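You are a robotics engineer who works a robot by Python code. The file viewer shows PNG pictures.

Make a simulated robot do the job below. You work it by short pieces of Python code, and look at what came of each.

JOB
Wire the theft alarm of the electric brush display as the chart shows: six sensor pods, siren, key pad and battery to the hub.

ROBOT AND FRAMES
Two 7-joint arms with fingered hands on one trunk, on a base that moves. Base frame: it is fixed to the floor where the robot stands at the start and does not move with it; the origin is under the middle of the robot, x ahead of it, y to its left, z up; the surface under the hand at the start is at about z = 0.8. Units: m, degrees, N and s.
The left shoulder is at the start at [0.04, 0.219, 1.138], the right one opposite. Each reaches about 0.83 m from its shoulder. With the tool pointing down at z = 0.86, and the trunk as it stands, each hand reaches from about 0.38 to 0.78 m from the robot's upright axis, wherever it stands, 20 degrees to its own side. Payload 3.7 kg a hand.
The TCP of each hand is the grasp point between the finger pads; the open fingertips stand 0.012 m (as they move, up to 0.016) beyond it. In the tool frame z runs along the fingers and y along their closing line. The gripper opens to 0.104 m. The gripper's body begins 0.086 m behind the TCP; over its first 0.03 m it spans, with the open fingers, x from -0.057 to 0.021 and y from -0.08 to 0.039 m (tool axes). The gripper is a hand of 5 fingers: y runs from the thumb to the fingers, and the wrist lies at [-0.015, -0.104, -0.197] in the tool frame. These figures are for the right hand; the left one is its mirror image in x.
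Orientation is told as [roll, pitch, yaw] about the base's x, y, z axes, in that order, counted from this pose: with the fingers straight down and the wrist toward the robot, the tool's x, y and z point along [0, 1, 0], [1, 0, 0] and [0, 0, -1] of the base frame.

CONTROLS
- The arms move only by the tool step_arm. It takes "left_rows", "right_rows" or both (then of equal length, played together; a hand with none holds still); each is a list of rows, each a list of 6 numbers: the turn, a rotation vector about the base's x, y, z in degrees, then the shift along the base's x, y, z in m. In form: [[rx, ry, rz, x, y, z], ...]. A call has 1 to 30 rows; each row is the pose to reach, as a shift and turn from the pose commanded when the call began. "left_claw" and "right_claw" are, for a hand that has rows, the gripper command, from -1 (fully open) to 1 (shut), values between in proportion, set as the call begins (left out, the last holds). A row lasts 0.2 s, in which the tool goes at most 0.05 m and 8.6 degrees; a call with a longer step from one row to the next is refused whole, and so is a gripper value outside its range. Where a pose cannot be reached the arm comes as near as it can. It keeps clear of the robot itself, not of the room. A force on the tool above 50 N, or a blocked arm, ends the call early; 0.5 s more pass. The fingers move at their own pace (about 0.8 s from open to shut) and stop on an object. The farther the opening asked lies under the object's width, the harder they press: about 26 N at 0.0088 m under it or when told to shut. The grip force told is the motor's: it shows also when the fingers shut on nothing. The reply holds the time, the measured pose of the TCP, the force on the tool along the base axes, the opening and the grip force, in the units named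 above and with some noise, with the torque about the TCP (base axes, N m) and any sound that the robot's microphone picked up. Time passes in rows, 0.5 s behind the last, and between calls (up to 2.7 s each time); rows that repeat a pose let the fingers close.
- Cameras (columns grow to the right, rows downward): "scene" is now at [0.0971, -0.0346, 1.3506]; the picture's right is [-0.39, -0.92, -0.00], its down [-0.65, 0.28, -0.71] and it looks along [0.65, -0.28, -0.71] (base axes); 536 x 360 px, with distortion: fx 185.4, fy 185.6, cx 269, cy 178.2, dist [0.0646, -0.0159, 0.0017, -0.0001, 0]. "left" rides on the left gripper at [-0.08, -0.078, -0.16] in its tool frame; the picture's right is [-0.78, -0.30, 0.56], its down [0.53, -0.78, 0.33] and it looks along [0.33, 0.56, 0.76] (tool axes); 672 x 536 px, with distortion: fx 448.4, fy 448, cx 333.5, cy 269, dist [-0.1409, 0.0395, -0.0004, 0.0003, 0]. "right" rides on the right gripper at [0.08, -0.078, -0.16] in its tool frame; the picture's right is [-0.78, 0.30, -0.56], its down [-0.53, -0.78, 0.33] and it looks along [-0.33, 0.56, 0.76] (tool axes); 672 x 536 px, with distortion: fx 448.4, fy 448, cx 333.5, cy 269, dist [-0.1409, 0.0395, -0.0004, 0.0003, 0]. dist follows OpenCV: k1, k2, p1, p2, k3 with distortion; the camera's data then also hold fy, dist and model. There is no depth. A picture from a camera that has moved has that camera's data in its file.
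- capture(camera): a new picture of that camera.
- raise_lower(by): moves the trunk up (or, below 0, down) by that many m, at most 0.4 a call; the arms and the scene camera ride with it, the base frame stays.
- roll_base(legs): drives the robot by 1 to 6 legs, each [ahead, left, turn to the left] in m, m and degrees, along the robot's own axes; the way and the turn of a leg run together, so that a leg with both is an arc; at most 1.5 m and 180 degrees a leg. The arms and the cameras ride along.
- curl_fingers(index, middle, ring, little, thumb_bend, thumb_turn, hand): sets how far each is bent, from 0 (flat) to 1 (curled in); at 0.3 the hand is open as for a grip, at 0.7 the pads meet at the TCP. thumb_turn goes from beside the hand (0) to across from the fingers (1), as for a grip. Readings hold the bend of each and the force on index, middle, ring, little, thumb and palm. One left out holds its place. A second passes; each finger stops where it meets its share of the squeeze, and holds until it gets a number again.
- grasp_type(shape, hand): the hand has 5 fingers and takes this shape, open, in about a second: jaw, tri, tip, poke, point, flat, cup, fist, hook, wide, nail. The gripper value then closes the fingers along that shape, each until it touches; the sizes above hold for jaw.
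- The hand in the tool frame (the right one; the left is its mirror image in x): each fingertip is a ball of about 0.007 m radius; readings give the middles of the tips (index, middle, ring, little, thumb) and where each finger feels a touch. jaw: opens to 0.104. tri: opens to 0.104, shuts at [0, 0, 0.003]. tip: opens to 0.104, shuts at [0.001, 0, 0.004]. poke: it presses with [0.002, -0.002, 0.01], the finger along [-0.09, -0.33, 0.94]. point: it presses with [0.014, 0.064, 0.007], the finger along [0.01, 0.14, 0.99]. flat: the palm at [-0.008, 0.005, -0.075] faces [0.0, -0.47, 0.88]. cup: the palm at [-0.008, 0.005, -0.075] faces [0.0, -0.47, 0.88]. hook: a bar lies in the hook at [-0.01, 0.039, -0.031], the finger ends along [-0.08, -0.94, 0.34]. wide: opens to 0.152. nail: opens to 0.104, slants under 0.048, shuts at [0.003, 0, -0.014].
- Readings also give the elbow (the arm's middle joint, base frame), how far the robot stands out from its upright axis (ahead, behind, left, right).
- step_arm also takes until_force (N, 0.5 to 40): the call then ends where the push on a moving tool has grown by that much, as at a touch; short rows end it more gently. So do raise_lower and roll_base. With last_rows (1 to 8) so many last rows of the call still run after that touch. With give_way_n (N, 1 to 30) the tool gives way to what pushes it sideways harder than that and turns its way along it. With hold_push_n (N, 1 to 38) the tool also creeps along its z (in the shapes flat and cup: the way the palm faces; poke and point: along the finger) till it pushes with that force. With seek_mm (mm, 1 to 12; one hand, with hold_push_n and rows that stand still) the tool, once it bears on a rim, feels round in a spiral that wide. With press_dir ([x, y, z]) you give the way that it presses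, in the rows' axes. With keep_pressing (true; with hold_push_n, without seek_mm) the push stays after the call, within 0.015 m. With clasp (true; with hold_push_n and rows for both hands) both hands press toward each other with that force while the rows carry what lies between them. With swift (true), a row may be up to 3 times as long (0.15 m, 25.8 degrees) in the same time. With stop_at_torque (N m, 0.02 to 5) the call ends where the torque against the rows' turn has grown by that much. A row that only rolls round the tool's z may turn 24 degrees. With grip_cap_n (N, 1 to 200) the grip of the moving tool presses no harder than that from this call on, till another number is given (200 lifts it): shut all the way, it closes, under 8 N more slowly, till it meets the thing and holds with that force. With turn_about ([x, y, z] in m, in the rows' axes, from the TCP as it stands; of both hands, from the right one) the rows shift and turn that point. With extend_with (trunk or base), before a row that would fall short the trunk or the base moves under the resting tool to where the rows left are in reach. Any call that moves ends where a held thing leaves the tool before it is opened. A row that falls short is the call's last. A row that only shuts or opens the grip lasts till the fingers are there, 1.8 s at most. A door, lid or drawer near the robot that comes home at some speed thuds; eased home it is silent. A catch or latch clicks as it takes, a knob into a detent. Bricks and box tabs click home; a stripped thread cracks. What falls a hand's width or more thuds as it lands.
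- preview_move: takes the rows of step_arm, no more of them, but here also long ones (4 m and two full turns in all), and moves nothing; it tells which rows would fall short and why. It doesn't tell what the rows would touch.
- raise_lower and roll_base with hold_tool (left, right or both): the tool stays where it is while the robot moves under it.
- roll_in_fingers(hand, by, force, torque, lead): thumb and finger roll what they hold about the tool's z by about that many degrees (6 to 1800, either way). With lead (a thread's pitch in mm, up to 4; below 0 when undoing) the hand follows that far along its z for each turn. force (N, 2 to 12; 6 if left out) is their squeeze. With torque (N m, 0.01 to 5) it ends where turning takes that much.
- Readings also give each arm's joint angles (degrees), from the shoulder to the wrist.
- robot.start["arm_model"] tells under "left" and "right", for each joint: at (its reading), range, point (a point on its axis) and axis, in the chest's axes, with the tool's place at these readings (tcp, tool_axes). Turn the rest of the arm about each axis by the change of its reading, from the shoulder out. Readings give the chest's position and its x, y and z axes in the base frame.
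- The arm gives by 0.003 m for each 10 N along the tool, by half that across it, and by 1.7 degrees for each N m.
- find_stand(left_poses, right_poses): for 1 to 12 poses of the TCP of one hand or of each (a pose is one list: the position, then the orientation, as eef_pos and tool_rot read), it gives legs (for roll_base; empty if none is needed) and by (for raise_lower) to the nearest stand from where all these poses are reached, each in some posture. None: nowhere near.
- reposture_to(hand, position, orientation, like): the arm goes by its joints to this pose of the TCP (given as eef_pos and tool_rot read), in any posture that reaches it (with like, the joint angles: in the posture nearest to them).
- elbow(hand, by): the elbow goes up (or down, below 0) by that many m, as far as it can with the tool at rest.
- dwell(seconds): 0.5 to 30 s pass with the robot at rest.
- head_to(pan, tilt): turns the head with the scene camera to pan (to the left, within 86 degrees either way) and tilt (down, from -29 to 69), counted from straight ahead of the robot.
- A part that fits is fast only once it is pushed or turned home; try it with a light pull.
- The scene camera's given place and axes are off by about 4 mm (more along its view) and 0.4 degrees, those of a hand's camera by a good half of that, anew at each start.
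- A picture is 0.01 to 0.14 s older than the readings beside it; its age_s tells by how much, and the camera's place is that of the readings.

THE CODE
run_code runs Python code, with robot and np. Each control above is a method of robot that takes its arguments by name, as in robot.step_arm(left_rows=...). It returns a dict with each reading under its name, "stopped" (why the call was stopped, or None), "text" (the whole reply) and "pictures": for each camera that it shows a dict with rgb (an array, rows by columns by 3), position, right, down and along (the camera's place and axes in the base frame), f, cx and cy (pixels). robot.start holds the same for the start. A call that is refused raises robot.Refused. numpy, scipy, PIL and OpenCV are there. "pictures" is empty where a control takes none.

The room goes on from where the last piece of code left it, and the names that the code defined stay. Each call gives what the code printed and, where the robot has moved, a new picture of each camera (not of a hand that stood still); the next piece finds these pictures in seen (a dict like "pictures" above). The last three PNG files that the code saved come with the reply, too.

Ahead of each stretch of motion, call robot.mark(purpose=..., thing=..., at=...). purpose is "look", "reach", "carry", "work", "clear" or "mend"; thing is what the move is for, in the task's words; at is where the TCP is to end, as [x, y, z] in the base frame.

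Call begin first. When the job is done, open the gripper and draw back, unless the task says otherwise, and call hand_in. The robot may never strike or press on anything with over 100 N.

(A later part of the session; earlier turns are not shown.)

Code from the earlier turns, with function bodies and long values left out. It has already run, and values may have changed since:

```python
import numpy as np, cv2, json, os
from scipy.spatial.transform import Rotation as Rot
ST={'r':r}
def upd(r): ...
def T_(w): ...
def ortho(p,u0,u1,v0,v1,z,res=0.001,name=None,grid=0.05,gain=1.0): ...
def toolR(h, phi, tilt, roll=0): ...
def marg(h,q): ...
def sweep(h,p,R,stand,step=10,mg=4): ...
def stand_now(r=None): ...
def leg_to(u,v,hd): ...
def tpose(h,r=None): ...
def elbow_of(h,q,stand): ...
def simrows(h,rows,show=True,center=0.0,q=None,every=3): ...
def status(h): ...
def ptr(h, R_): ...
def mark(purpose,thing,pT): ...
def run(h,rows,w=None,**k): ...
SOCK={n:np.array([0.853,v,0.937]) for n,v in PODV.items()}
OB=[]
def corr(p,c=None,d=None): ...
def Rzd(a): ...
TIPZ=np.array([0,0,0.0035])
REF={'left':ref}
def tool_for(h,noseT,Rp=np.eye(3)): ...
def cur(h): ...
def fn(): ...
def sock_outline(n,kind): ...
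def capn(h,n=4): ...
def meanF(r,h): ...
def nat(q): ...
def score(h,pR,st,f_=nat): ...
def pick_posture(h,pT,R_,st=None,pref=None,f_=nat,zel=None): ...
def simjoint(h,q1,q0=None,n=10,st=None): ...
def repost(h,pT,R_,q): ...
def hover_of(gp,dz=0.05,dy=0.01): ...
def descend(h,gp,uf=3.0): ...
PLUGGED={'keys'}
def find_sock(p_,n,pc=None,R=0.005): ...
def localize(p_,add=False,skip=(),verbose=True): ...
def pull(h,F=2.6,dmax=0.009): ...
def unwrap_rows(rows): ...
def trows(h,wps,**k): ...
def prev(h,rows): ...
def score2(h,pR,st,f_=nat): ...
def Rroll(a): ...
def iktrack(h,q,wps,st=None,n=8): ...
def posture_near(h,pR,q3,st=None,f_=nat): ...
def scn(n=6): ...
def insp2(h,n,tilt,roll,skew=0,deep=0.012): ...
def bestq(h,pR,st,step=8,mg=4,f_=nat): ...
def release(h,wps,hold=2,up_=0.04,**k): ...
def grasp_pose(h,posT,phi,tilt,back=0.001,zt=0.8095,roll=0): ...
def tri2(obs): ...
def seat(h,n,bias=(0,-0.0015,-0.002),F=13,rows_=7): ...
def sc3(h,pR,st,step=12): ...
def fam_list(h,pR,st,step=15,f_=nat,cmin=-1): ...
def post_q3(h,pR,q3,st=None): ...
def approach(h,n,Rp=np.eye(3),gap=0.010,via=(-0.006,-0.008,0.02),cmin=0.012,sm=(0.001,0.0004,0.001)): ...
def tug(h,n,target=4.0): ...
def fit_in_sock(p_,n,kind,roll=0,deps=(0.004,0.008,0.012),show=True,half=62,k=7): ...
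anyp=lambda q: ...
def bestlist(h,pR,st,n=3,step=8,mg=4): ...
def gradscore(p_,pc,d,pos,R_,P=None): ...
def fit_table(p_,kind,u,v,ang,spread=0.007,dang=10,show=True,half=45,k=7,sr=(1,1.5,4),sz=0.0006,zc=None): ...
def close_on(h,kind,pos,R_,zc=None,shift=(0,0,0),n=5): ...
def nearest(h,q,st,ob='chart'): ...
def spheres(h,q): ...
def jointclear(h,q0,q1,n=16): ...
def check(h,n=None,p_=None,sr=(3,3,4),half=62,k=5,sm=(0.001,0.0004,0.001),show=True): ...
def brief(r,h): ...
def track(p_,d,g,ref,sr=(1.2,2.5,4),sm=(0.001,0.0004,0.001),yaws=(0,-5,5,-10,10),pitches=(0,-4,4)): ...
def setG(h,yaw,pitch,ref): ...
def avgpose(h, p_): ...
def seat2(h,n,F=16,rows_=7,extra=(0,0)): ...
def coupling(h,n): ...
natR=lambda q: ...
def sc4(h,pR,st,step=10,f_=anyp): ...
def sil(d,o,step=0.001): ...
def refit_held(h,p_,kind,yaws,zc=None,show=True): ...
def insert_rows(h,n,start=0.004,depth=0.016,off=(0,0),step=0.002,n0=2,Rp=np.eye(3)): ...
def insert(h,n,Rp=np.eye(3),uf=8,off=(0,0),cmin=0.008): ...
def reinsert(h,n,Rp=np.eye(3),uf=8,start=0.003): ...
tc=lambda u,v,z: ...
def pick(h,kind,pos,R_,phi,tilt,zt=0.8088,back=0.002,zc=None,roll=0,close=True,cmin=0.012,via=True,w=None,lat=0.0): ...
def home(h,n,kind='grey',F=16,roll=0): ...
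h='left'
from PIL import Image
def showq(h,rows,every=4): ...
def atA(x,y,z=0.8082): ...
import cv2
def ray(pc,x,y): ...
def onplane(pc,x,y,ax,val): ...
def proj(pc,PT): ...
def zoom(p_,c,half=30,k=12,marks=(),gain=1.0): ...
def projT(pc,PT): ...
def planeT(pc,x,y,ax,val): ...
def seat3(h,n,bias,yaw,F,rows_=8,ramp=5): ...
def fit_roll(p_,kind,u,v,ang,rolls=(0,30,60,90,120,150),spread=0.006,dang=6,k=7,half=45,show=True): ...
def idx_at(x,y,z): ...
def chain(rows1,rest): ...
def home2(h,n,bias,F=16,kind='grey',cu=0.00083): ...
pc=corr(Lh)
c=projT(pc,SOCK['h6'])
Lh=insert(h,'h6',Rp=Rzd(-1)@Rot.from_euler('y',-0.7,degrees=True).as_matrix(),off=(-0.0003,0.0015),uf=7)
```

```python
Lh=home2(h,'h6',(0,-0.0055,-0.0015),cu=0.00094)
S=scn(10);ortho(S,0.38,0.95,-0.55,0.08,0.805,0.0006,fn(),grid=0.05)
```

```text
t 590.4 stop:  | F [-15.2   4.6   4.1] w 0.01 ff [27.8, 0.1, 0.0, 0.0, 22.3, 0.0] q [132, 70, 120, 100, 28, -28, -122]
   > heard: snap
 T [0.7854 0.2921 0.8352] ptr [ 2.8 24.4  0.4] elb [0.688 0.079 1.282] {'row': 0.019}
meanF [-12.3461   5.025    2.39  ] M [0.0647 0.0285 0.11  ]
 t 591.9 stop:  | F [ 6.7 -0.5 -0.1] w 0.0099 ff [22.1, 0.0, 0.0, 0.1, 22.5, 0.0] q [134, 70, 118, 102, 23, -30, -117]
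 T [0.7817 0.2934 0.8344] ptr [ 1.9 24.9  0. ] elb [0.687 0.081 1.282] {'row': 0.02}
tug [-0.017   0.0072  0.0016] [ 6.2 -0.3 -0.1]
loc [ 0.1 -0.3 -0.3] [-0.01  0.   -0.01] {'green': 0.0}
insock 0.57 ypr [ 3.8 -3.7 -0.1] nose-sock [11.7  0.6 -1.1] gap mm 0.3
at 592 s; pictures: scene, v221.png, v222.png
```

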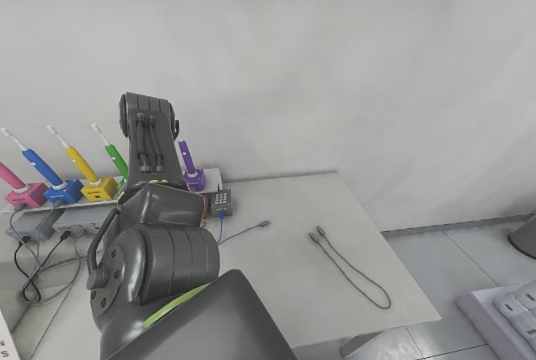

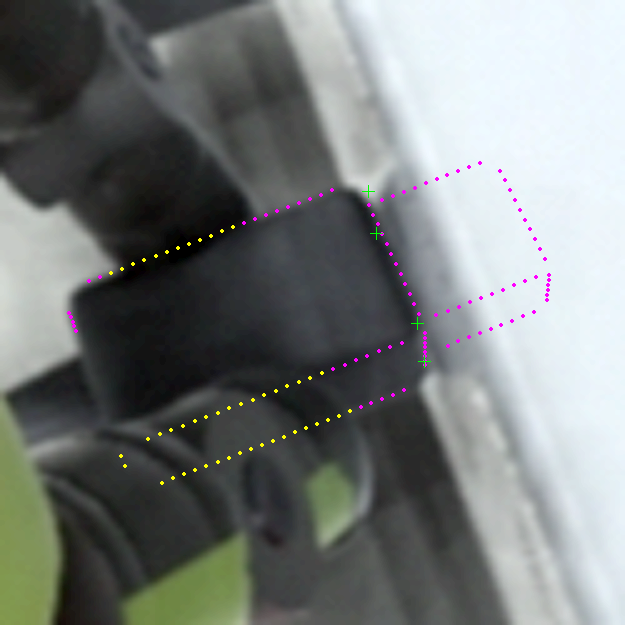

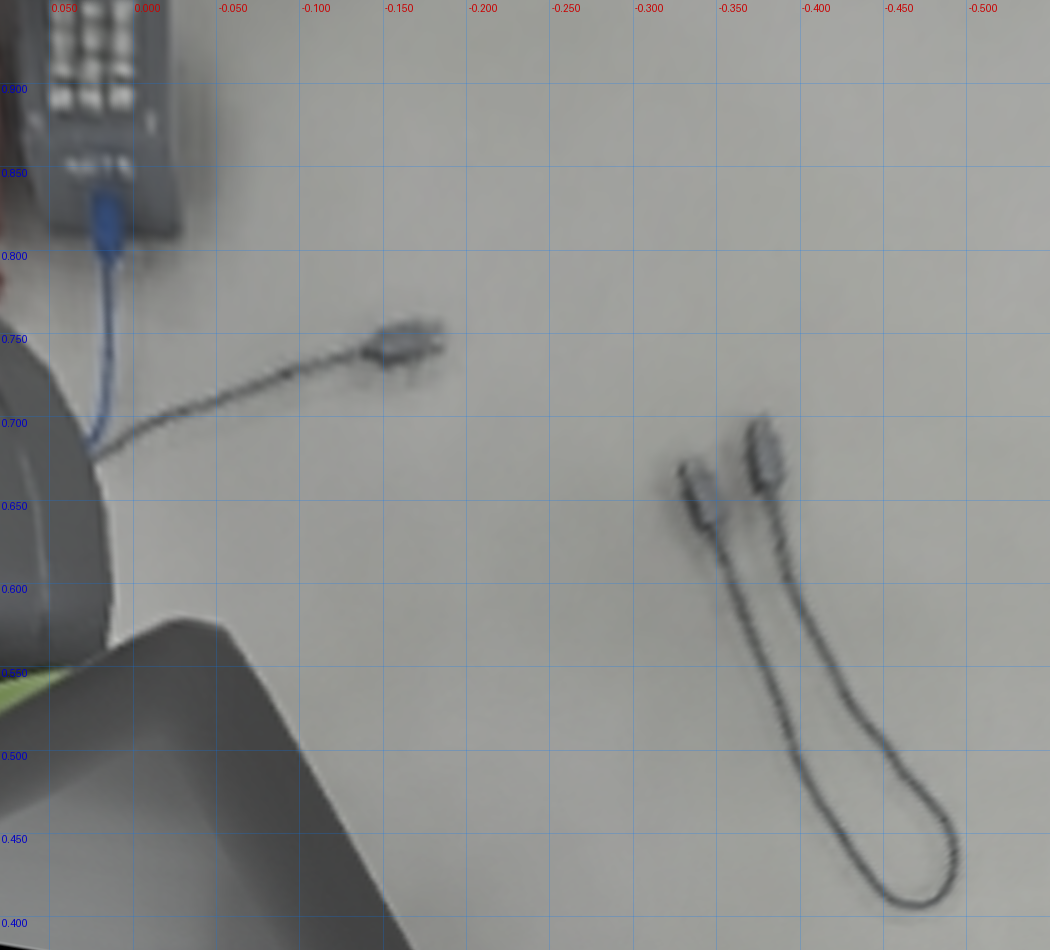

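```python
PLUGGED.add('h6')
gp=grasp_pose(h,(0.6428,-0.3451),20.8,35);hv=hover_of(gp,dz=0.05,dy=0.015);print(hv[0].round(3))
for pr in (hv,gp):
  print('--')
  for q in sweep(h,*pr,stand_now(),12,mg=2):
    if q[5]<0:print('  ',q.round().astype(int),elbow_of(h,q,stand_now()).round(2),marg(h,q).round())
wps=[(np.array([0.742,0.27,0.95]),toolR(h,0,23)),(np.array([0.745,0.17,0.99]),toolR(h,0,22)),(np.array([0.755,0.0,0.98]),toolR(h,3,22)),(np.array([0.69,-0.22,0.92]),toolR(h,12,30)),hv]
rows=release(h,wps,vmax=0.042,wmax=8.4,blend=0.04,up_=0.045);print(len(rows))
q=showq(h,rows,every=3)
```

```text
[ 0.619 -0.37   0.853]
--
   [  77    8 -118   47   96 -109 -137] [ 0.56 -0.26  1.15] 6.0
   [  81    5 -130   47  107 -104 -138] [ 0.56 -0.27  1.17] 11.0
   [  85    2 -141   47  118  -99 -140] [ 0.54 -0.28  1.18] 6.0
--
   [  69   12 -106   46   81 -110 -139] [ 0.58 -0.23  1.11] 5.0
   [  73   10 -118   46   93 -105 -138] [ 0.57 -0.24  1.13] 10.0
   [  77    8 -130   46  103 -100 -139] [ 0.57 -0.25  1.14] 15.0
   [  80    5 -141   46  114  -95 -141] [ 0.55 -0.27  1.16] 6.0
sim [ 80. -21. 145.  33.   8.  95.  15.] (0.022, 'row') 24
24
0 [0.782 0.293 0.834] [ 134.   70.  118.  102.   23.  -31. -118.] 0.0 elb [0.69 0.08 1.28] {'row': 0.022}
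3 [0.77  0.291 0.873] [ 138.   64.  110.  109.   17.  -30. -110.] 0.0 elb [0.69 0.07 1.31] {'row': 0.048}
6 [0.742 0.23  0.965] [ 143.   42.  104.  128.   13.  -25. -106.] 0.0 elb [ 0.66 -0.01  1.4 ] {}
9 [0.748 0.112 0.986] [ 128.   18.  121.  134.   32.  -11. -102.] 0.0 elb [ 0.61 -0.15  1.4 ] {}
12 [ 0.75  -0.009  0.976] [111. -11. 126. 127.  46.  16. -89.] 0.0 elb [ 0.5  -0.28  1.33] {}
15 [ 0.718 -0.123  0.946] [113. -21. 142. 116.  10.  31. -31.] 0.0 elb [ 0.44 -0.3   1.33] {}
16 [ 0.707 -0.161  0.936] [112. -21. 145. 109.   7.  38. -23.] 0.0143 elb [ 0.44 -0.3   1.33] {}
17 [ 0.696 -0.198  0.925] [109. -21. 145.  99.   9.  47. -20.] 0.036 elb [ 0.44 -0.31  1.31] {}
18 [ 0.682 -0.234  0.913] [104. -21. 145.  87.  10.  58. -15.] 0.0518 elb [ 0.45 -0.31  1.28] {}
19 [ 0.666 -0.269  0.898] [ 98. -21. 145.  74.  10.  68.  -8.] 0.0599 elb [ 0.45 -0.31  1.26] {}
20 [ 0.65  -0.303  0.883] [ 92. -21. 145.  60.   9.  79.   0.] 0.0582 elb [ 0.45 -0.31  1.22] {}
21 [ 0.634 -0.337  0.868] [ 86. -21. 145.  46.   9.  88.   8.] 0.0459 elb [ 0.45 -0.31  1.19] {}
22 [ 0.622 -0.362  0.857] [ 81. -21. 145.  36.   8.  93.  13.] 0.0301 elb [ 0.45 -0.31  1.17] {}
23 [ 0.618 -0.371  0.853] [ 80. -21. 145.  33.   8.  95.  15.] 0.0237 elb [ 0.44 -0.31  1.16] {}
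(0.022, 'row') left hand would fall short: row 18, 19, 20, 21, 22, 23, 24 (row 18: the arm would meet the robot's body; short by 0.037 m and 2.0 degrees; another posture of the arm reaches the last pose; with extend_with the robot looks for a place from which the rows are in reach)
at 592 s; pictures: scene
```

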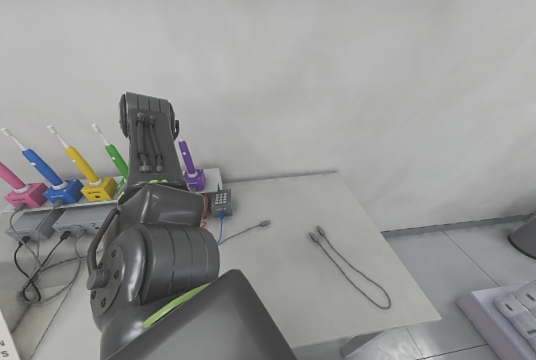

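```python
print(stand_now())
def tposefor(n,tilt):
    R_=toolR(h,0,tilt);return SOCK[n]+[-0.016,0,0.003]-R_@TIPZ,R_
targets={'g6a':gp,'g6h':hv,'green':tposefor('green',33),'h2':tposefor('h2',27),'yellow':tposefor('yellow',33),'y2':grasp_pose(h,(0.738,-0.163),-80,35),'x2':grasp_pose(h,(0.60,-0.15),-115,28),'mid':(np.array([0.74,0.1,0.98]),toolR(h,0,26))}
z0=stand_now()[3]
for v in (-0.08,-0.14,-0.2):
  for hd in (-60,-72,-84,-96):
    st=(0.176,v,hd,z0);o={}
    for k,pr in targets.items():
        qs=[q for q in sweep(h,*pr,st,10,mg=0) if q[5]<0 and 50<q[2] and q[1]<100 and q[0]>30]
        o[k]=int(max([marg(h,q) for q in qs],default=-1))
    print(v,hd,o)
```

```text
(np.float64(0.1792783525429247), np.float64(-0.0765068121770526), -60.699999999999996, np.float64(1.2270999999999999))
-0.08 -60 {'g6a': -1, 'g6h': -1, 'green': 40, 'h2': 9, 'yellow': 48, 'y2': 11, 'x2': 7, 'mid': 7}
-0.08 -72 {'g6a': -1, 'g6h': -1, 'green': 47, 'h2': -1, 'yellow': -1, 'y2': 16, 'x2': 5, 'mid': 6}
-0.08 -84 {'g6a': 5, 'g6h': 0, 'green': -1, 'h2': -1, 'yellow': -1, 'y2': 18, 'x2': -1, 'mid': 8}
-0.08 -96 {'g6a': 10, 'g6h': 8, 'green': -1, 'h2': -1, 'yellow': -1, 'y2': 5, 'x2': 19, 'mid': 13}
-0.14 -60 {'g6a': -1, 'g6h': -1, 'green': 41, 'h2': 31, 'yellow': 44, 'y2': 16, 'x2': 2, 'mid': 8}
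-0.14 -72 {'g6a': -1, 'g6h': -1, 'green': 53, 'h2': -1, 'yellow': -1, 'y2': 20, 'x2': 2, 'mid': 9}
-0.14 -84 {'g6a': 4, 'g6h': 0, 'green': 42, 'h2': -1, 'yellow': -1, 'y2': 9, 'x2': -1, 'mid': 13}
-0.14 -96 {'g6a': 13, 'g6h': 10, 'green': -1, 'h2': -1, 'yellow': -1, 'y2': -1, 'x2': -1, 'mid': 20}
-0.2 -60 {'g6a': -1, 'g6h': -1, 'green': 45, 'h2': -1, 'yellow': 33, 'y2': 20, 'x2': 2, 'mid': 12}
-0.2 -72 {'g6a': -1, 'g6h': -1, 'green': -1, 'h2': -1, 'yellow': -1, 'y2': 18, 'x2': 12, 'mid': 15}
-0.2 -84 {'g6a': 6, 'g6h': 2, 'green': -1, 'h2': -1, 'yellow': -1, 'y2': -1, 'x2': 18, 'mid': 21}
-0.2 -96 {'g6a': 13, 'g6h': 12, 'green': -1, 'h2': -1, 'yellow': -1, 'y2': -1, 'x2': -1, 'mid': -1}
at 592 s; pictures: none, as the robot has not moved
```

```python
st0=stand_now()
def rot_about(pR,ang,st=None):
    st=st or stand_now();c=np.array([st[0],st[1],0]);return Rzd(ang)@(pR[0]-c)+c,Rzd(ang)@pR[1]
for tl in (35,31):
  gp=grasp_pose(h,(0.6428,-0.3451),20.8,tl);hv=hover_of(gp,dz=0.05,dy=0.015);hi=(hv[0]+[0.02,0.02,0.07],hv[1])
  for dh in (-36,-42,-48,-54):
    st=(st0[0],st0[1],st0[2]+dh,st0[3]);o=[]
    for pr in (hi,hv,gp):
        qs=[q for q in sweep(h,*pr,st,6,mg=0) if q[5]<0 and 40<q[2] and q[1]<100]
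        b=max(qs,key=lambda q:marg(h,q)) if qs else None;o.append((b.round().astype(int).tolist(),int(marg(h,b))) if qs else None)
    print(tl,dh,o,rot_about(hi,-dh)[0].round(3))
```

```text
35 -36 [([94, -10, 124, 102, -144, -62, 160], 12), ([80, -14, 119, 91, -132, -68, 162], 9), ([73, -10, 120, 88, -128, -64, 161], 11)] [ 0.712 -0.028  0.923]
35 -42 [([89, -6, 118, 106, -137, -62, 152], 16), ([78, -8, 119, 95, -129, -66, 158], 14), ([71, -5, 120, 92, -123, -63, 156], 16)] [0.704 0.027 0.923]
35 -48 [([88, 1, 118, 109, -134, -59, 147], 23), ([76, -2, 120, 99, -125, -64, 153], 18), ([65, -2, 117, 95, -114, -66, 149], 21)] [0.69  0.082 0.923]
35 -54 [([86, 8, 117, 111, -131, -56, 143], 29), ([70, 2, 116, 101, -117, -67, 146], 24), ([62, 4, 118, 97, -110, -66, 144], 27)] [0.671 0.134 0.923]
31 -36 [([95, -8, 123, 102, -143, -62, 155], 14), ([85, -10, 124, 92, -136, -64, 160], 12), ([74, -9, 120, 90, -125, -65, 155], 14)] [ 0.713 -0.026  0.925]
31 -42 [([95, -2, 122, 106, -141, -58, 151], 21), ([83, -4, 124, 97, -132, -62, 155], 16), ([72, -4, 120, 93, -121, -63, 150], 19)] [0.705 0.03  0.925]
31 -48 [([90, 3, 117, 109, -133, -59, 142], 26), ([78, 0, 119, 100, -124, -64, 147], 22), ([70, 2, 121, 96, -117, -62, 145], 25)] [0.691 0.084 0.925]
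31 -54 [([84, 9, 114, 111, -126, -61, 134], 32), ([72, 4, 116, 102, -116, -67, 140], 27), ([63, 6, 118, 98, -108, -67, 139], 28)] [0.672 0.137 0.925]
at 592 s; pictures: none, as the robot has not moved
```

```python
DH=-44
gp=grasp_pose(h,(0.6428,-0.3451),20.8,34);hv=hover_of(gp,dz=0.05,dy=0.015)
P1=rot_about((hv[0]+[0.018,0.022,0.085],hv[1]),-DH);print(P1[0].round(3),ptr(h,P1[1]))
wps=[(np.array([0.745,0.27,0.95]),toolR(h,3,24)),(np.array([0.73,0.17,0.985]),toolR(h,28,26)),P1]
rows=release(h,wps,vmax=0.036,wmax=8,blend=0.04,up_=0.045);print(len(rows))
q=showq(h,rows,every=3)
st=(st0[0],st0[1],st0[2]+DH,st0[3]);q2,w=iktrack(h,q,[hv,gp],st);print(q2.round(),w,marg(h,q2))
```

```text
[0.697 0.046 0.939] [64.8 34.   0. ]
sim [ 85.  -7. 112. 109.  50.  65. -37.] (0.022, 'row') 16
16
0 [0.782 0.293 0.834] [ 134.   70.  118.  102.   23.  -31. -118.] 0.0 elb [0.69 0.08 1.28] {'row': 0.022}
3 [0.773 0.292 0.866] [ 138.   65.  111.  108.   18.  -30. -111.] 0.0 elb [0.69 0.07 1.31] {'row': 0.042}
6 [0.743 0.255 0.952] [ 141.   46.  105.  124.   19.  -24. -105.] 0.0 elb [0.67 0.   1.38] {}
9 [0.728 0.169 0.979] [112.  17. 116. 127.  52.  11. -94.] 0.0 elb [ 0.62 -0.19  1.33] {}
12 [0.709 0.094 0.957] [ 90.  -3. 112. 118.  52.  48. -59.] 0.0 elb [ 0.55 -0.28  1.22] {}
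15 [0.697 0.046 0.938] [ 85.  -7. 112. 109.  50.  65. -37.] 0.0 elb [ 0.53 -0.29  1.2 ] {}
(0.022, 'row') every row is in reach
[ 71.  -3. 121.  93.  58.  62. -27.] (0.034, 'table') 20.424138554612274
at 592 s; pictures: scene
```

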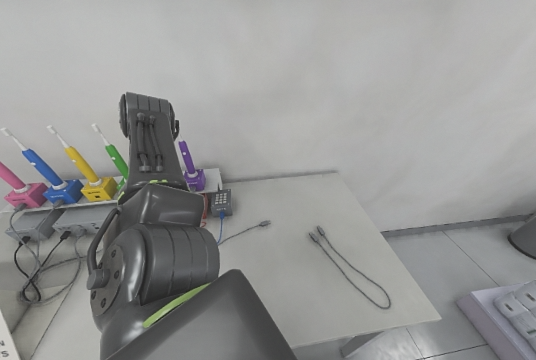

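```python
r=ST['r'];rp=T_(np.array(r['right_eef_pos']));re=T_(np.array(r['right_elbow']));print(rp.round(2),re.round(2))
for a in (0,-22,-44):print(a,rot_about((rp,np.eye(3)),a)[0].round(2),rot_about((re,np.eye(3)),a)[0].round(2))
Rr=robot.capture(camera='right')['pictures']['right']
print(T_(np.array(Rr['position'])).round(2))
for nm,xy in (('pallet corner',(222,175)),('pallet edge',(330,300)),('pallet edge2',(440,485)),('table leg',(20,305))):
    o,v=ray(Rr,*xy);print(nm,T_(o+v*(-o[2]/v[2])).round(2))
Image.fromarray(Rr['rgb']).save(fn())
```

```text
[ 0.   -0.51  1.27] [-0.28 -0.34  1.29]
0 [ 0.   -0.51  1.27] [-0.28 -0.34  1.29]
-22 [-0.15 -0.42  1.27] [-0.35 -0.15  1.29]
-44 [-0.25 -0.27  1.27] [-0.34  0.05  1.29]
[ 0.04 -0.41  1.43]
pallet corner [ 0.54 -1.4   0.  ]
pallet edge [-0.1  -1.52  0.  ]
pallet edge2 [-1.   -1.49  0.  ]
table leg [ 0.4  -0.56  0.  ]
at 592 s; pictures: v223.png
```

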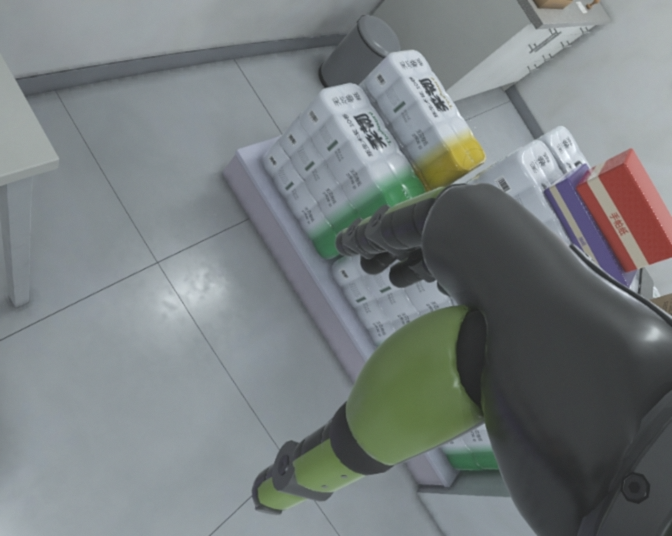

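```python
K=np.array([[448.4,0,333.5],[0,448,269],[0,0,1]]);D=np.array([-0.1409,0.0395,-0.0004,0.0003,0])
CR=np.array([[-0.78,-0.30,0.56],[0.53,-0.78,0.33],[0.33,0.56,0.76]]).T
def rayT(T,pt,xy):
    R_=toolR(h,*pt);n=cv2.undistortPoints(np.array([[xy]],float),K,D)[0,0];v=R_@CR@np.array([n[0],n[1],1]);return np.array(T)+R_@np.array([-0.08,-0.078,-0.16]),v/np.linalg.norm(v)
def tri(rs):
    A=sum(np.eye(3)-np.outer(v,v) for o,v in rs);b=sum((np.eye(3)-np.outer(v,v))@o for o,v in rs);X=np.linalg.solve(A,b);return X,[round(float(np.linalg.norm(np.cross(X-o,v))),3) for o,v in rs]
P=[((0.5836,0.1577,0.8722),(110,31.1)),((0.492,0.2601,0.8485),(142.5,31.1)),((0.4678,0.2658,0.8138),(143,31.4))]
X,e=tri([rayT(*P[0],(381,130)),rayT(*P[1],(441,170)),rayT(*P[2],(433,155))]);print(X.round(3),e)
d=Rzd(-st0[2])@(X-[st0[0],st0[1],0]);print('in robot frame',d.round(3))
for a in (-30,-38,-44):print(a,rot_about((X,np.eye(3)),a)[0].round(3))
```

```text
[0.205 0.182 0.689] [0.001, 0.002, 0.001]
in robot frame [-0.213  0.149  0.689]
-30 [0.331 0.134 0.689]
-38 [0.359 0.111 0.689]
-44 [0.378 0.091 0.689]
at 592 s; pictures: none, as the robot has not moved
```

```python
KN=d.copy()
def knee(st):return (Rzd(st[2])@KN+[st[0],st[1],0]).round(3)
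def carry_stand(pR,stA,stB):
    # pose that rides with the base from stand A to stand B
    R1=Rzd(stB[2]-stA[2]);return R1@(pR[0]-[stA[0],stA[1],0])+[stB[0],stB[1],0],R1@pR[1]
hi=(hv[0]+[0.018,0.022,0.085],hv[1])
for u_,v_,hd in ((0.09,-0.08,-105),(0.09,-0.15,-105),(0.09,-0.22,-105),(0.10,-0.15,-98),(0.10,-0.22,-98),(0.10,-0.28,-98),(0.08,-0.15,-112)):
    st=(u_,v_,hd,st0[3]);o=[]
    for pr in (hi,hv,gp):
        qs=[q for q in sweep(h,*pr,st,6,mg=0) if q[5]<0 and 40<q[2] and q[1]<100]
        b=max(qs,key=lambda q:marg(h,q)) if qs else None;o.append(int(marg(h,b)) if qs else None)
    P1=carry_stand(hi,st,st0);print((u_,v_,hd),o,None if b is None else b.round(),'knee',knee(st),'P1',P1[0].round(3),ptr(h,P1[1]).round())
```

```text
(0.09, -0.08, -105) [31, 27, 29] [  54.    7.  103.   82. -104.  -77.  142.] knee [0.289 0.087 0.689] P1 [0.758 0.114 0.939] [65. 34.  0.]
(0.09, -0.15, -105) [33, 29, 30] [  59.    8.  116.   94. -107.  -61.  134.] knee [0.289 0.017 0.689] P1 [0.709 0.164 0.939] [65. 34.  0.]
(0.09, -0.22, -105) [25, 28, 29] [ 51.   6. 117. 103. -93. -60. 122.] knee [ 0.289 -0.053  0.689] P1 [0.66  0.214 0.939] [65. 34.  0.]
(0.1, -0.15, -98) [25, 22, 25] [  70.    3.  121.   93. -122.  -54.  144.] knee [0.278 0.04  0.689] P1 [0.727 0.091 0.939] [58. 34.  0.]
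(0.1, -0.22, -98) [24, 23, 24] [  63.    2.  121.  103. -107.  -50.  129.] knee [ 0.278 -0.03   0.689] P1 [0.684 0.147 0.939] [58. 34.  0.]
(0.1, -0.28, -98) [17, 23, 24] [ 56.   2. 121. 110. -92. -50. 116.] knee [ 0.278 -0.09   0.689] P1 [0.648 0.195 0.939] [58. 34.  0.]
(0.08, -0.15, -112) [34, 34, 34] [ 43.  12. 110.  93. -91. -74. 128.] knee [ 0.298 -0.009  0.689] P1 [0.682 0.235 0.939] [72. 34.  0.]
at 592 s; pictures: none, as the robot has not moved
```

```python
stB=(0.10,-0.13,-98,st0[3]);leg=leg_to(*stB[:3]);print(np.round(leg,3))
def legsim(leg,st,n=6):
    out=[]
    for t in np.linspace(0,1,n+1):
        th=np.radians(leg[2]*t);V=np.eye(2)*t if abs(th)<1e-6 else np.array([[np.sin(th),-(1-np.cos(th))],[1-np.cos(th),np.sin(th)]])/np.radians(leg[2])
        d=Rzd(st[2])[:2,:2]@V@leg[:2];out.append((st[0]+d[0],st[1]+d[1],st[2]+leg[2]*t,st[3]))
    return out
P1=(np.array([0.722,0.05,0.955]),toolR(h,56,32))
for s_ in legsim(leg,st0):print(np.round(s_[:3],3),knee(s_),carry_stand(P1,st0,s_)[0].round(3))
wps=[(np.array([0.745,0.27,0.95]),toolR(h,3,24)),(np.array([0.732,0.17,0.985]),toolR(h,25,26)),P1]
rows=release(h,wps,vmax=0.036,wmax=8,blend=0.04,up_=0.045);print(len(rows))
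q=showq(h,rows,every=4)
q2,w=iktrack(h,q,[hv,gp],stB);print(q2.round(),w,marg(h,q2),hv[0].round(3))
```

```text
[  0.035  -0.087 -37.3  ]
[  0.179  -0.077 -60.7  ] [0.205 0.182 0.689] [0.722 0.05  0.955]
[  0.169  -0.088 -66.917] [0.223 0.166 0.689] [ 0.722 -0.021  0.955]
[  0.157  -0.099 -73.133] [0.238 0.148 0.689] [ 0.715 -0.092  0.955]
[  0.145  -0.108 -79.35 ] [0.252 0.129 0.689] [ 0.699 -0.161  0.955]
[  0.131  -0.115 -85.567] [0.263 0.108 0.689] [ 0.677 -0.229  0.955]
[  0.117  -0.121 -91.783] [0.273 0.087 0.689] [ 0.647 -0.293  0.955]
[  0.102  -0.126 -98.   ] [0.279 0.064 0.689] [ 0.61  -0.354  0.955]
sim [ 88.  -7. 110. 110.  49.  61. -46.] (0.022, 'row') 15
15
0 [0.782 0.293 0.834] [ 134.   70.  118.  102.   23.  -31. -118.] 0.0 elb [0.69 0.08 1.28] {'row': 0.022}
4 [0.763 0.286 0.898] [ 141.   59.  106.  114.   15.  -29. -108.] 0.0 elb [0.68 0.05 1.34] {}
8 [0.734 0.194 0.975] [ 125.   28.  115.  128.   42.   -7. -101.] 0.0 elb [ 0.65 -0.12  1.37] {}
12 [0.724 0.078 0.962] [ 90.  -4. 110. 115.  51.  51. -58.] 0.0 elb [ 0.54 -0.28  1.22] {}
14 [0.721 0.05  0.955] [ 88.  -7. 110. 110.  49.  61. -46.] 0.0 elb [ 0.53 -0.29  1.21] {}
(0.022, 'row') every row is in reach
[ 69.   3. 119.  90.  57.  57. -33.] (0.034, 'table') 25.533581113330168 [ 0.619 -0.37   0.854]
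at 592 s; pictures: scene
```

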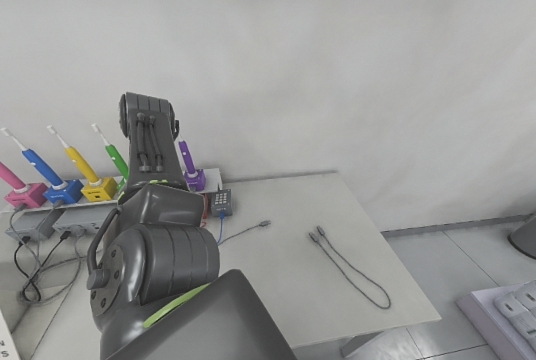

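```python
STA=stand_now()
mark('reach','near grey lead, first plug',gp[0])
r=run(h,rows,w=0.026)
if not r['stopped']:
    r=upd(robot.roll_base(legs=[leg_to(*stB[:3])]));print(r['stopped'],np.round(stand_now(),3));status(h)
    rows=trows(h,[hv],vmax=0.028);q,w=simrows(h,rows,show=False);print(q.round(),w,prev(h,rows))
```

```text
t 597.8 stop:  | F [ 0.  -0.1 -0.1] w 0.027 ff [0.0, 0.0, 0.0, 0.0, 0.0, 0.0] q [94, -4, 115, 111, 41, 55, -42]
 T [0.7163 0.0509 0.9565] ptr [55.8 31.9  0.2] elb [ 0.542 -0.285  1.241] {}
None [  0.101  -0.13  -97.8     1.226]
 T [ 0.6096 -0.3536  0.9563] ptr [18.5 31.9  0.1] elb [ 0.269 -0.515  1.241] {}
[ 80.   0. 122.  94.  46.  57. -28.] (0.074, 'table') every row is in reach
at 600 s; pictures: scene, right, left
```

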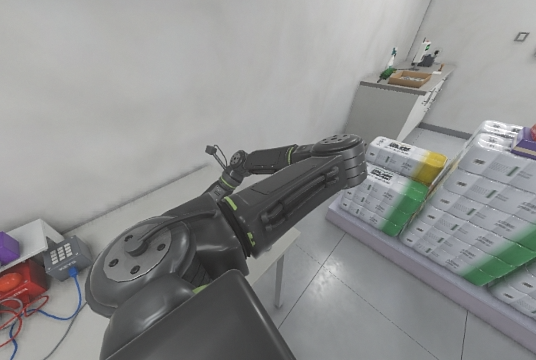

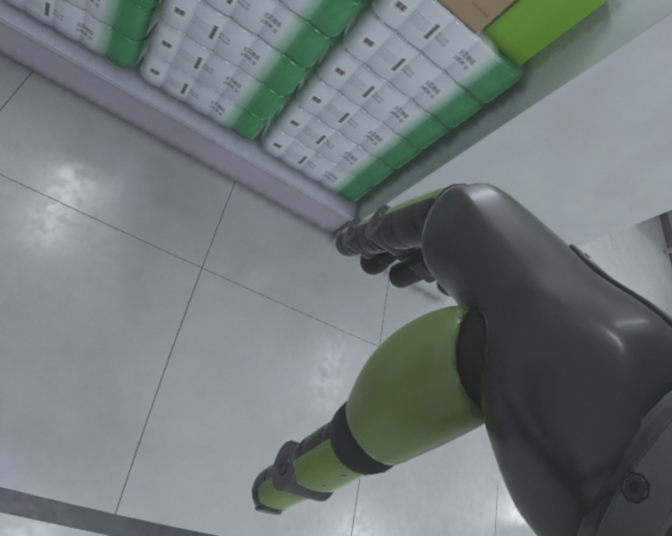

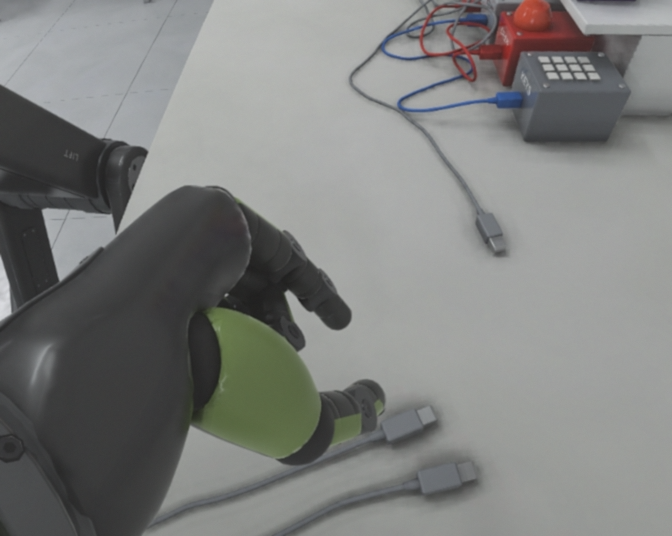

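```python
Lh=localize(capn(h));L6=Lh
y2=fit_roll(Lh,'grey',0.738,-0.163,-80,rolls=(0,90),spread=0.009,dang=9,k=9,half=35)
pos,R_=fit_table(Lh,'grey',0.6428,-0.3451,20.8,0.006,5,k=7)
```

```text
no sockets seen
0 [ 0.7369 -0.16    0.8058] [-73.8   1.6   3.8] 5.76 0.69
90 [ 0.734  -0.1694  0.8101] [-70.6  -8.3  99.9] 4.19 0.48
plug [ 0.6443 -0.3418  0.806 ] [18.8  2.8  6.4] 4.82 0.56
at 600 s; pictures: v224.png, v225.png
```

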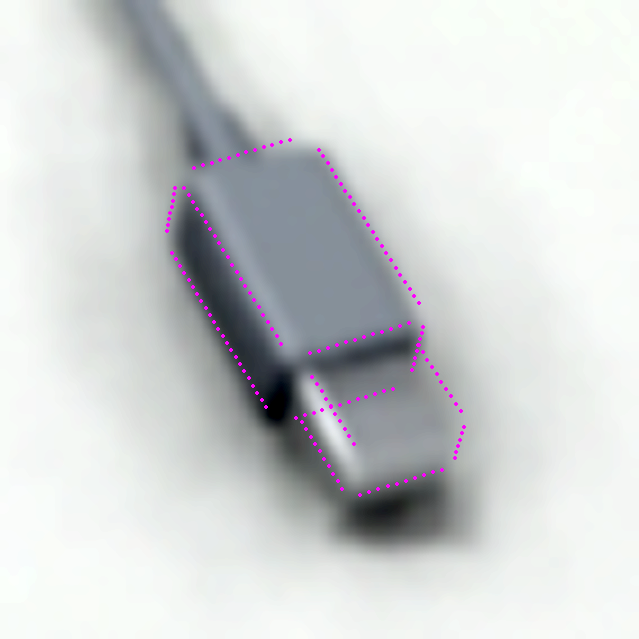

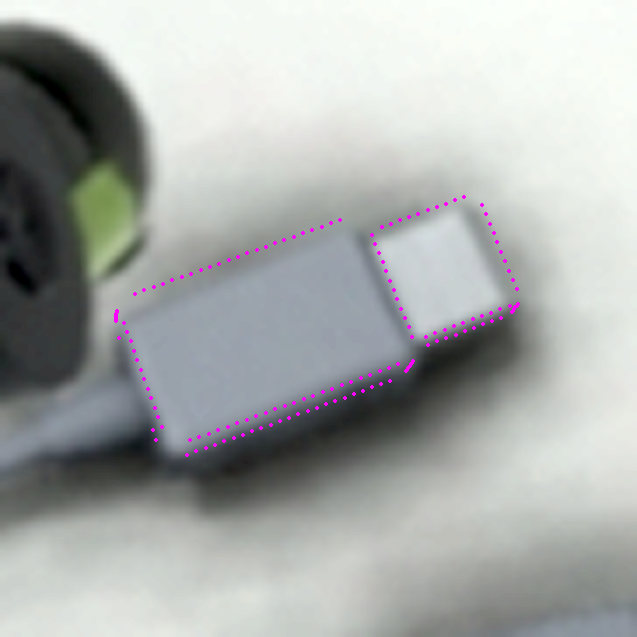

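```python
gp=grasp_pose(h,(0.6445,-0.3432),20.3,34.5);hv=hover_of(gp,dz=0.04,dy=0.013)
rows=trows(h,[hv],vmax=0.028);print(prev(h,rows))
run(h,rows,w=0.028)
Lh=localize(capn(h));pos,R_=fit_table(Lh,'grey',0.6445,-0.3432,20.3,0.004,2.5,k=6)
if np.linalg.norm(T_(pos)[:2]-[0.6445,-0.3432])<0.004:
    pos,R_=pick(h,'grey',pos,R_,20.5,34.5,back=0.002,w=0.027);print(REF[h])
```

```text
every row is in reach
 t 602.4 stop:  | F [ 0.   0.2 -0.3] w 0.0284 ff [0.0, 0.1, 0.0, 0.0, 0.0, 0.0] q [80, 2, 125, 95, 44, 53, -28]
 T [ 0.6225 -0.3637  0.8437] ptr [20.1 34.4  0. ] elb [ 0.301 -0.513  1.163] {}
no sockets seen
plug [ 0.644  -0.3441  0.8066] [20.8  0.9 -1.2] 4.06 0.58
sim [ 75.   6. 127.  90.  46.  51. -27.] (0.032, 'table')
 t 605.6 stop:  | F [-0.  -0.7  0.1] w 0.0273 ff [0.0, 0.1, 0.1, 0.0, 0.0, 0.1] q [75, 6, 126, 90, 46, 52, -27]
 T [ 0.6405 -0.3504  0.8137] ptr [20.5 34.6  0.1] elb [ 0.321 -0.504  1.136] {'table': 0.034}
plug [ 0.6448 -0.3448  0.8058] [20.9  0.3 -1.4] 4.16 0.58
tips in plug [[-2.1, 17.0, 5.1], [-2.7, -25.0, 4.5]]
 t 607.5 stop:  | F [-0.3 -0.2  0.2] w 0.0092 ff [23.9, 0.0, 0.0, 0.0, 23.9, 0.1] q [75, 6, 126, 90, 46, 52, -27]
 T [ 0.6406 -0.3502  0.8137] ptr [20.5 34.6  0.2] elb [ 0.321 -0.504  1.136] {'table': 0.034}
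held [ 0.6445 -0.3472  0.8054] [18.8 -1.4 -1.6] 0.55 ref [-0.8 -0.3  5.2] [-1.8 -8.  -2. ]
[-0.0008 -0.0003  0.0052]
at 608 s; pictures: scene, left, v226.png, v227.png
```

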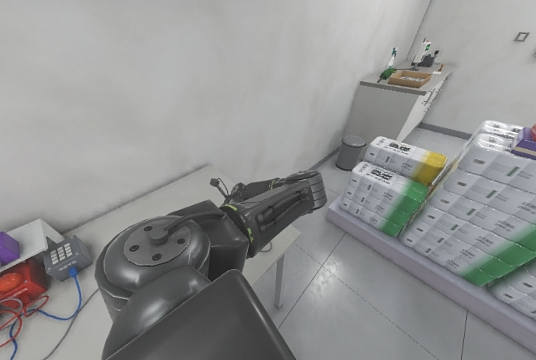

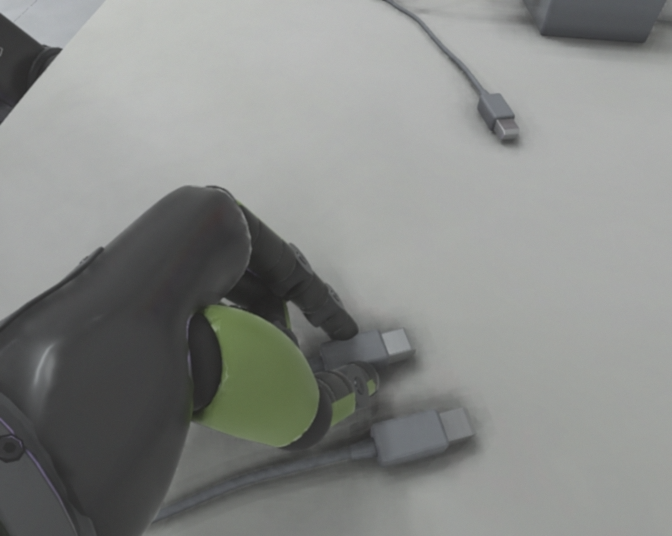

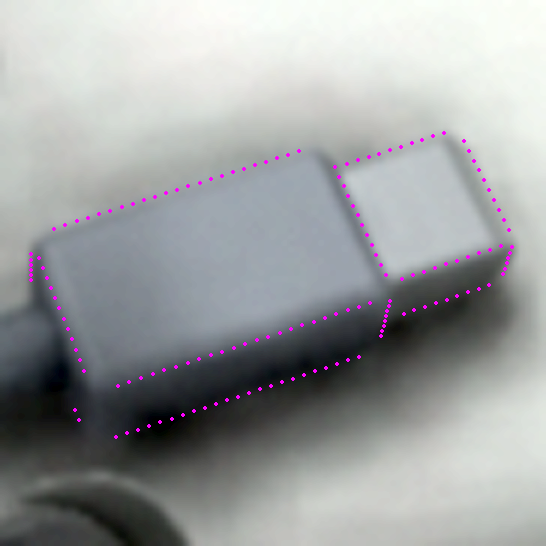

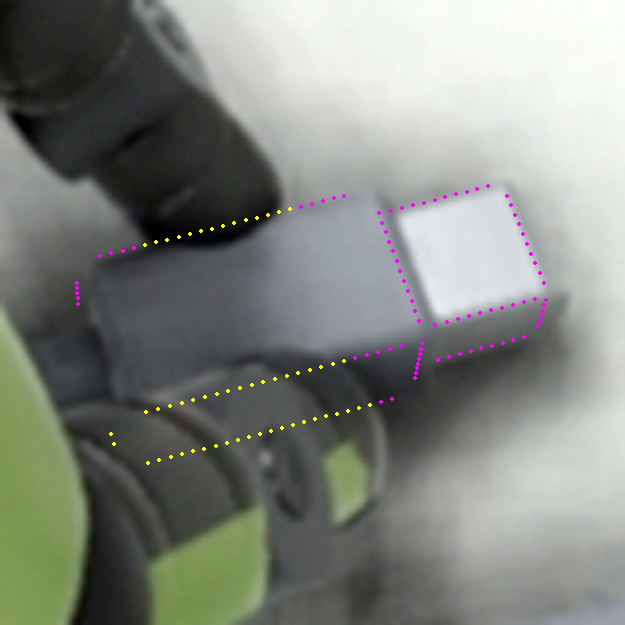

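```python
REF[h]=np.array([-0.002,0,0.0038])
targets={'green':tposefor('green',33),'h2':tposefor('h2',27),'yellow':tposefor('yellow',33),'y2':grasp_pose(h,(0.737,-0.16),-74,35),'x2a':grasp_pose(h,(0.60,-0.15),-115,28),'x2b':grasp_pose(h,(0.64,-0.13),-95,28),'x2c':grasp_pose(h,(0.56,-0.17),-120,28),'mid':(np.array([0.73,0.1,0.98]),toolR(h,0,24))}
for u_,v_,hd in ((0.179,-0.077,-60.7),(0.14,-0.08,-60),(0.11,-0.06,-60),(0.11,0.0,-60),(0.11,-0.03,-50),(0.08,0.0,-55),(0.11,0.05,-60),(0.08,0.05,-60)):
    st=(u_,v_,hd,z0);o={}
    for k,pr in targets.items():
        qs=[q for q in sweep(h,*pr,st,8,mg=0) if q[5]<0 and 50<q[2] and q[0]>40]
        o[k]=int(max([marg(h,q) for q in qs],default=-1))
    print((u_,v_,hd),o)
for st in ((0.179,-0.077,-60.7,z0),(0.11,0.0,-60,z0)):
  print(st)
  for q in sweep(h,*targets['h2'],st,15,mg=0):
    if q[5]<0 and q[2]>50:print('  ',q.round().astype(int),elbow_of(h,q,st).round(2))
```

```text
(0.179, -0.077, -60.7) {'green': 40, 'h2': 6, 'yellow': 47, 'y2': 9, 'x2a': 7, 'x2b': 7, 'x2c': 10, 'mid': 5}
(0.14, -0.08, -60) {'green': 40, 'h2': 3, 'yellow': 43, 'y2': 12, 'x2a': 12, 'x2b': 11, 'x2c': 9, 'mid': 13}
(0.11, -0.06, -60) {'green': 44, 'h2': 17, 'yellow': 44, 'y2': 15, 'x2a': 13, 'x2b': 13, 'x2c': 9, 'mid': 20}
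(0.11, 0.0, -60) {'green': 48, 'h2': 34, 'yellow': 39, 'y2': 11, 'x2a': 10, 'x2b': 9, 'x2c': 6, 'mid': 21}
(0.11, -0.03, -50) {'green': 43, 'h2': 30, 'yellow': 52, 'y2': 7, 'x2a': 6, 'x2b': 4, 'x2c': 3, 'mid': 13}
(0.08, 0.0, -55) {'green': 47, 'h2': 28, 'yellow': 49, 'y2': 13, 'x2a': 10, 'x2b': 9, 'x2c': 6, 'mid': 17}
(0.11, 0.05, -60) {'green': 44, 'h2': 30, 'yellow': 44, 'y2': 8, 'x2a': 6, 'x2b': 5, 'x2c': 3, 'mid': 14}
(0.08, 0.05, -60) {'green': 46, 'h2': 24, 'yellow': 45, 'y2': 12, 'x2a': 9, 'x2b': 9, 'x2c': 6, 'mid': 18}
(0.179, -0.077, -60.7, np.float64(1.2270999999999999))
   [ 88  87 141  73 -28 -23 -64] [0.67 0.15 1.21]
   [ 20  48 144  73 -27 -48   7] [0.63 0.07 1.03]
   [ 12  41 137  73 -22 -52  18] [0.6  0.07 1.  ]
   [  4  35 129  73 -17 -55  29] [0.56 0.09 0.98]
   [ -4  30 122  73 -12 -57  40] [0.53 0.11 0.96]
   [-13  26 113  73  -6 -58  51] [0.49 0.13 0.96]
   [-22  24 105  73   1 -59  62] [0.46 0.16 0.97]
   [-31  22  96  73   7 -58  72] [0.44 0.19 0.98]
   [-40  22  87  73  13 -57  83] [0.42 0.23 1.01]
   [-50  23  79  73  18 -54  94] [0.41 0.25 1.04]
   [-59  25  70  73  23 -51 105] [0.41 0.28 1.08]
(0.11, 0.0, -60, np.float64(1.2270999999999999))
   [ 133   80  114   75   16  -15 -116] [0.61 0.21 1.25]
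   [ 99  75 135  75 -10 -14 -77] [0.62 0.17 1.22]
   [ 80  68 140  75 -30 -18 -43] [0.63 0.14 1.19]
   [ 67  61 140  75 -40 -23 -21] [0.63 0.11 1.16]
   [ 56  55 137  75 -43 -29  -5] [0.62 0.09 1.12]
   [ 46  49 133  75 -42 -36   8] [0.6  0.08 1.08]
   [ 37  43 128  75 -39 -42  20] [0.58 0.08 1.04]
   [ 27  38 122  75 -35 -48  30] [0.55 0.09 1.01]
   [ 18  34 115  75 -30 -53  41] [0.52 0.11 0.98]
   [  8  30 108  75 -25 -57  51] [0.49 0.14 0.96]
   [ -2  28 101  75 -18 -61  61] [0.46 0.17 0.96]
   [-12  27  93  75 -12 -63  72] [0.43 0.21 0.96]
   [-22  27  85  75  -4 -65  82] [0.41 0.24 0.97]
   [-31  28  78  75   3 -65  93] [0.4  0.28 0.99]
   [-41  31  71  75  10 -64 103] [0.39 0.31 1.02]
   [-51  34  64  75  17 -62 113] [0.39 0.34 1.06]
   [-60  39  57  75  23 -58 124] [0.4  0.36 1.1 ]
at 608 s; pictures: none, as the robot has not moved
```

```python
stC=(0.11,-0.025,-60,z0);stB=stand_now();leg=leg_to(*stC[:3]);print(np.round(leg,3))
p0,R0=tpose(h)
hi=(np.array([0.635,-0.315,0.95]),toolR(h,14,33))
rows=trows(h,[(p0+[-0.002,0.003,0.04],R0),hi],vmax=0.026,blend=0.02);q=showq(h,rows,every=9)
for s_ in legsim(leg,stB):print(np.round(s_[:3],3),knee(s_),carry_stand(hi,stB,s_)[0].round(3),ptr(h,carry_stand(hi,stB,s_)[1]).round())
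pr=tool_for(h,SOCK['green']-[0.026,0,-0.008]);print(pr[0].round(3),ptr(h,pr[1]))
q2,w=iktrack(h,q,[(np.array([0.72,0.22,0.985]),toolR(h,20,32)),pr],stC);print(q2.round(),w)
```

```text
[-0.102  0.03  37.8  ]
0 [ 0.64 -0.35  0.82] [ 76.   5. 126.  91.  46.  52. -27.] 0.0 elb [ 0.32 -0.51  1.14] {'table': 0.04}
7 [ 0.634 -0.316  0.95 ] [ 95.   1. 118. 116.  41.  41. -47.] 0.0 elb [ 0.29 -0.52  1.25] {}
(0.04, 'table') every row is in reach
[  0.102  -0.131 -97.8  ] [0.279 0.06  0.689] [ 0.635 -0.315  0.95 ] [14. 33.  0.]
[  0.108  -0.115 -91.5  ] [0.263 0.094 0.689] [ 0.658 -0.239  0.95 ] [20. 33.  0.]
[  0.113  -0.097 -85.2  ] [0.244 0.127 0.689] [ 0.673 -0.161  0.95 ] [27. 33.  0.]
[  0.115  -0.08  -78.9  ] [0.221 0.158 0.689] [ 0.679 -0.081  0.95 ] [33. 33.  0.]
[  0.116  -0.062 -72.6  ] [0.195 0.185 0.689] [ 0.677 -0.002  0.95 ] [39. 33.  0.]
[  0.115  -0.045 -66.3  ] [0.166 0.21  0.689] [0.665 0.077 0.95 ] [46. 33.  0.]
[  0.112  -0.027 -60.   ] [0.135 0.232 0.689] [0.646 0.154 0.95 ] [52. 33.  0.]
[0.802 0.322 0.952] [ 1.7461 36.0357  1.7072]
[124.  49. 115. 104.  14. -22. -90.] (0.062, 'pod_green')
at 608 s; pictures: scene
```

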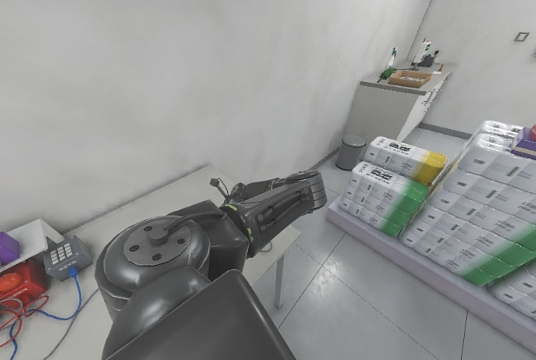

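```python
mark('carry','near grey lead to the green pod',pr[0])
r=run(h,rows)
if not r['stopped']:
    r=upd(robot.roll_base(legs=[leg_to(*stC[:3])]));print(r['stopped'],np.round(stand_now(),3));status(h);print(r['left_finger forces'])
Lh=localize(capn(h));check(h,None,Lh)
```

```text
t 609.4 stop:  | F [0.9 0.6 0.2] w 0.0091 ff [23.8, 0.0, 0.0, 0.1, 23.7, 0.0] q [96, 2, 119, 116, 41, 40, -46]
 T [ 0.6343 -0.3154  0.9481] ptr [14.  33.  -0.3] elb [ 0.297 -0.519  1.251] {}
None [  0.113  -0.026 -60.1     1.228]
 T [0.6465 0.1564 0.9477] ptr [52.  33.  -0.2] elb [ 0.502 -0.209  1.248] {}
[23.6, 0.0, 0.0, 0.0, 23.7, 0.0]
no sockets seen
fit 0.79 ypr [49.8 -0.3 -2.1] nose-sock mm [0.6655 0.1812 0.9408] in pinch [-2.2 -5.4 -2. ] [-1.5 12.3  3.7] [ -2.5 -11.5   3.8]
at 612 s; pictures: scene, right, left, v228.png
```

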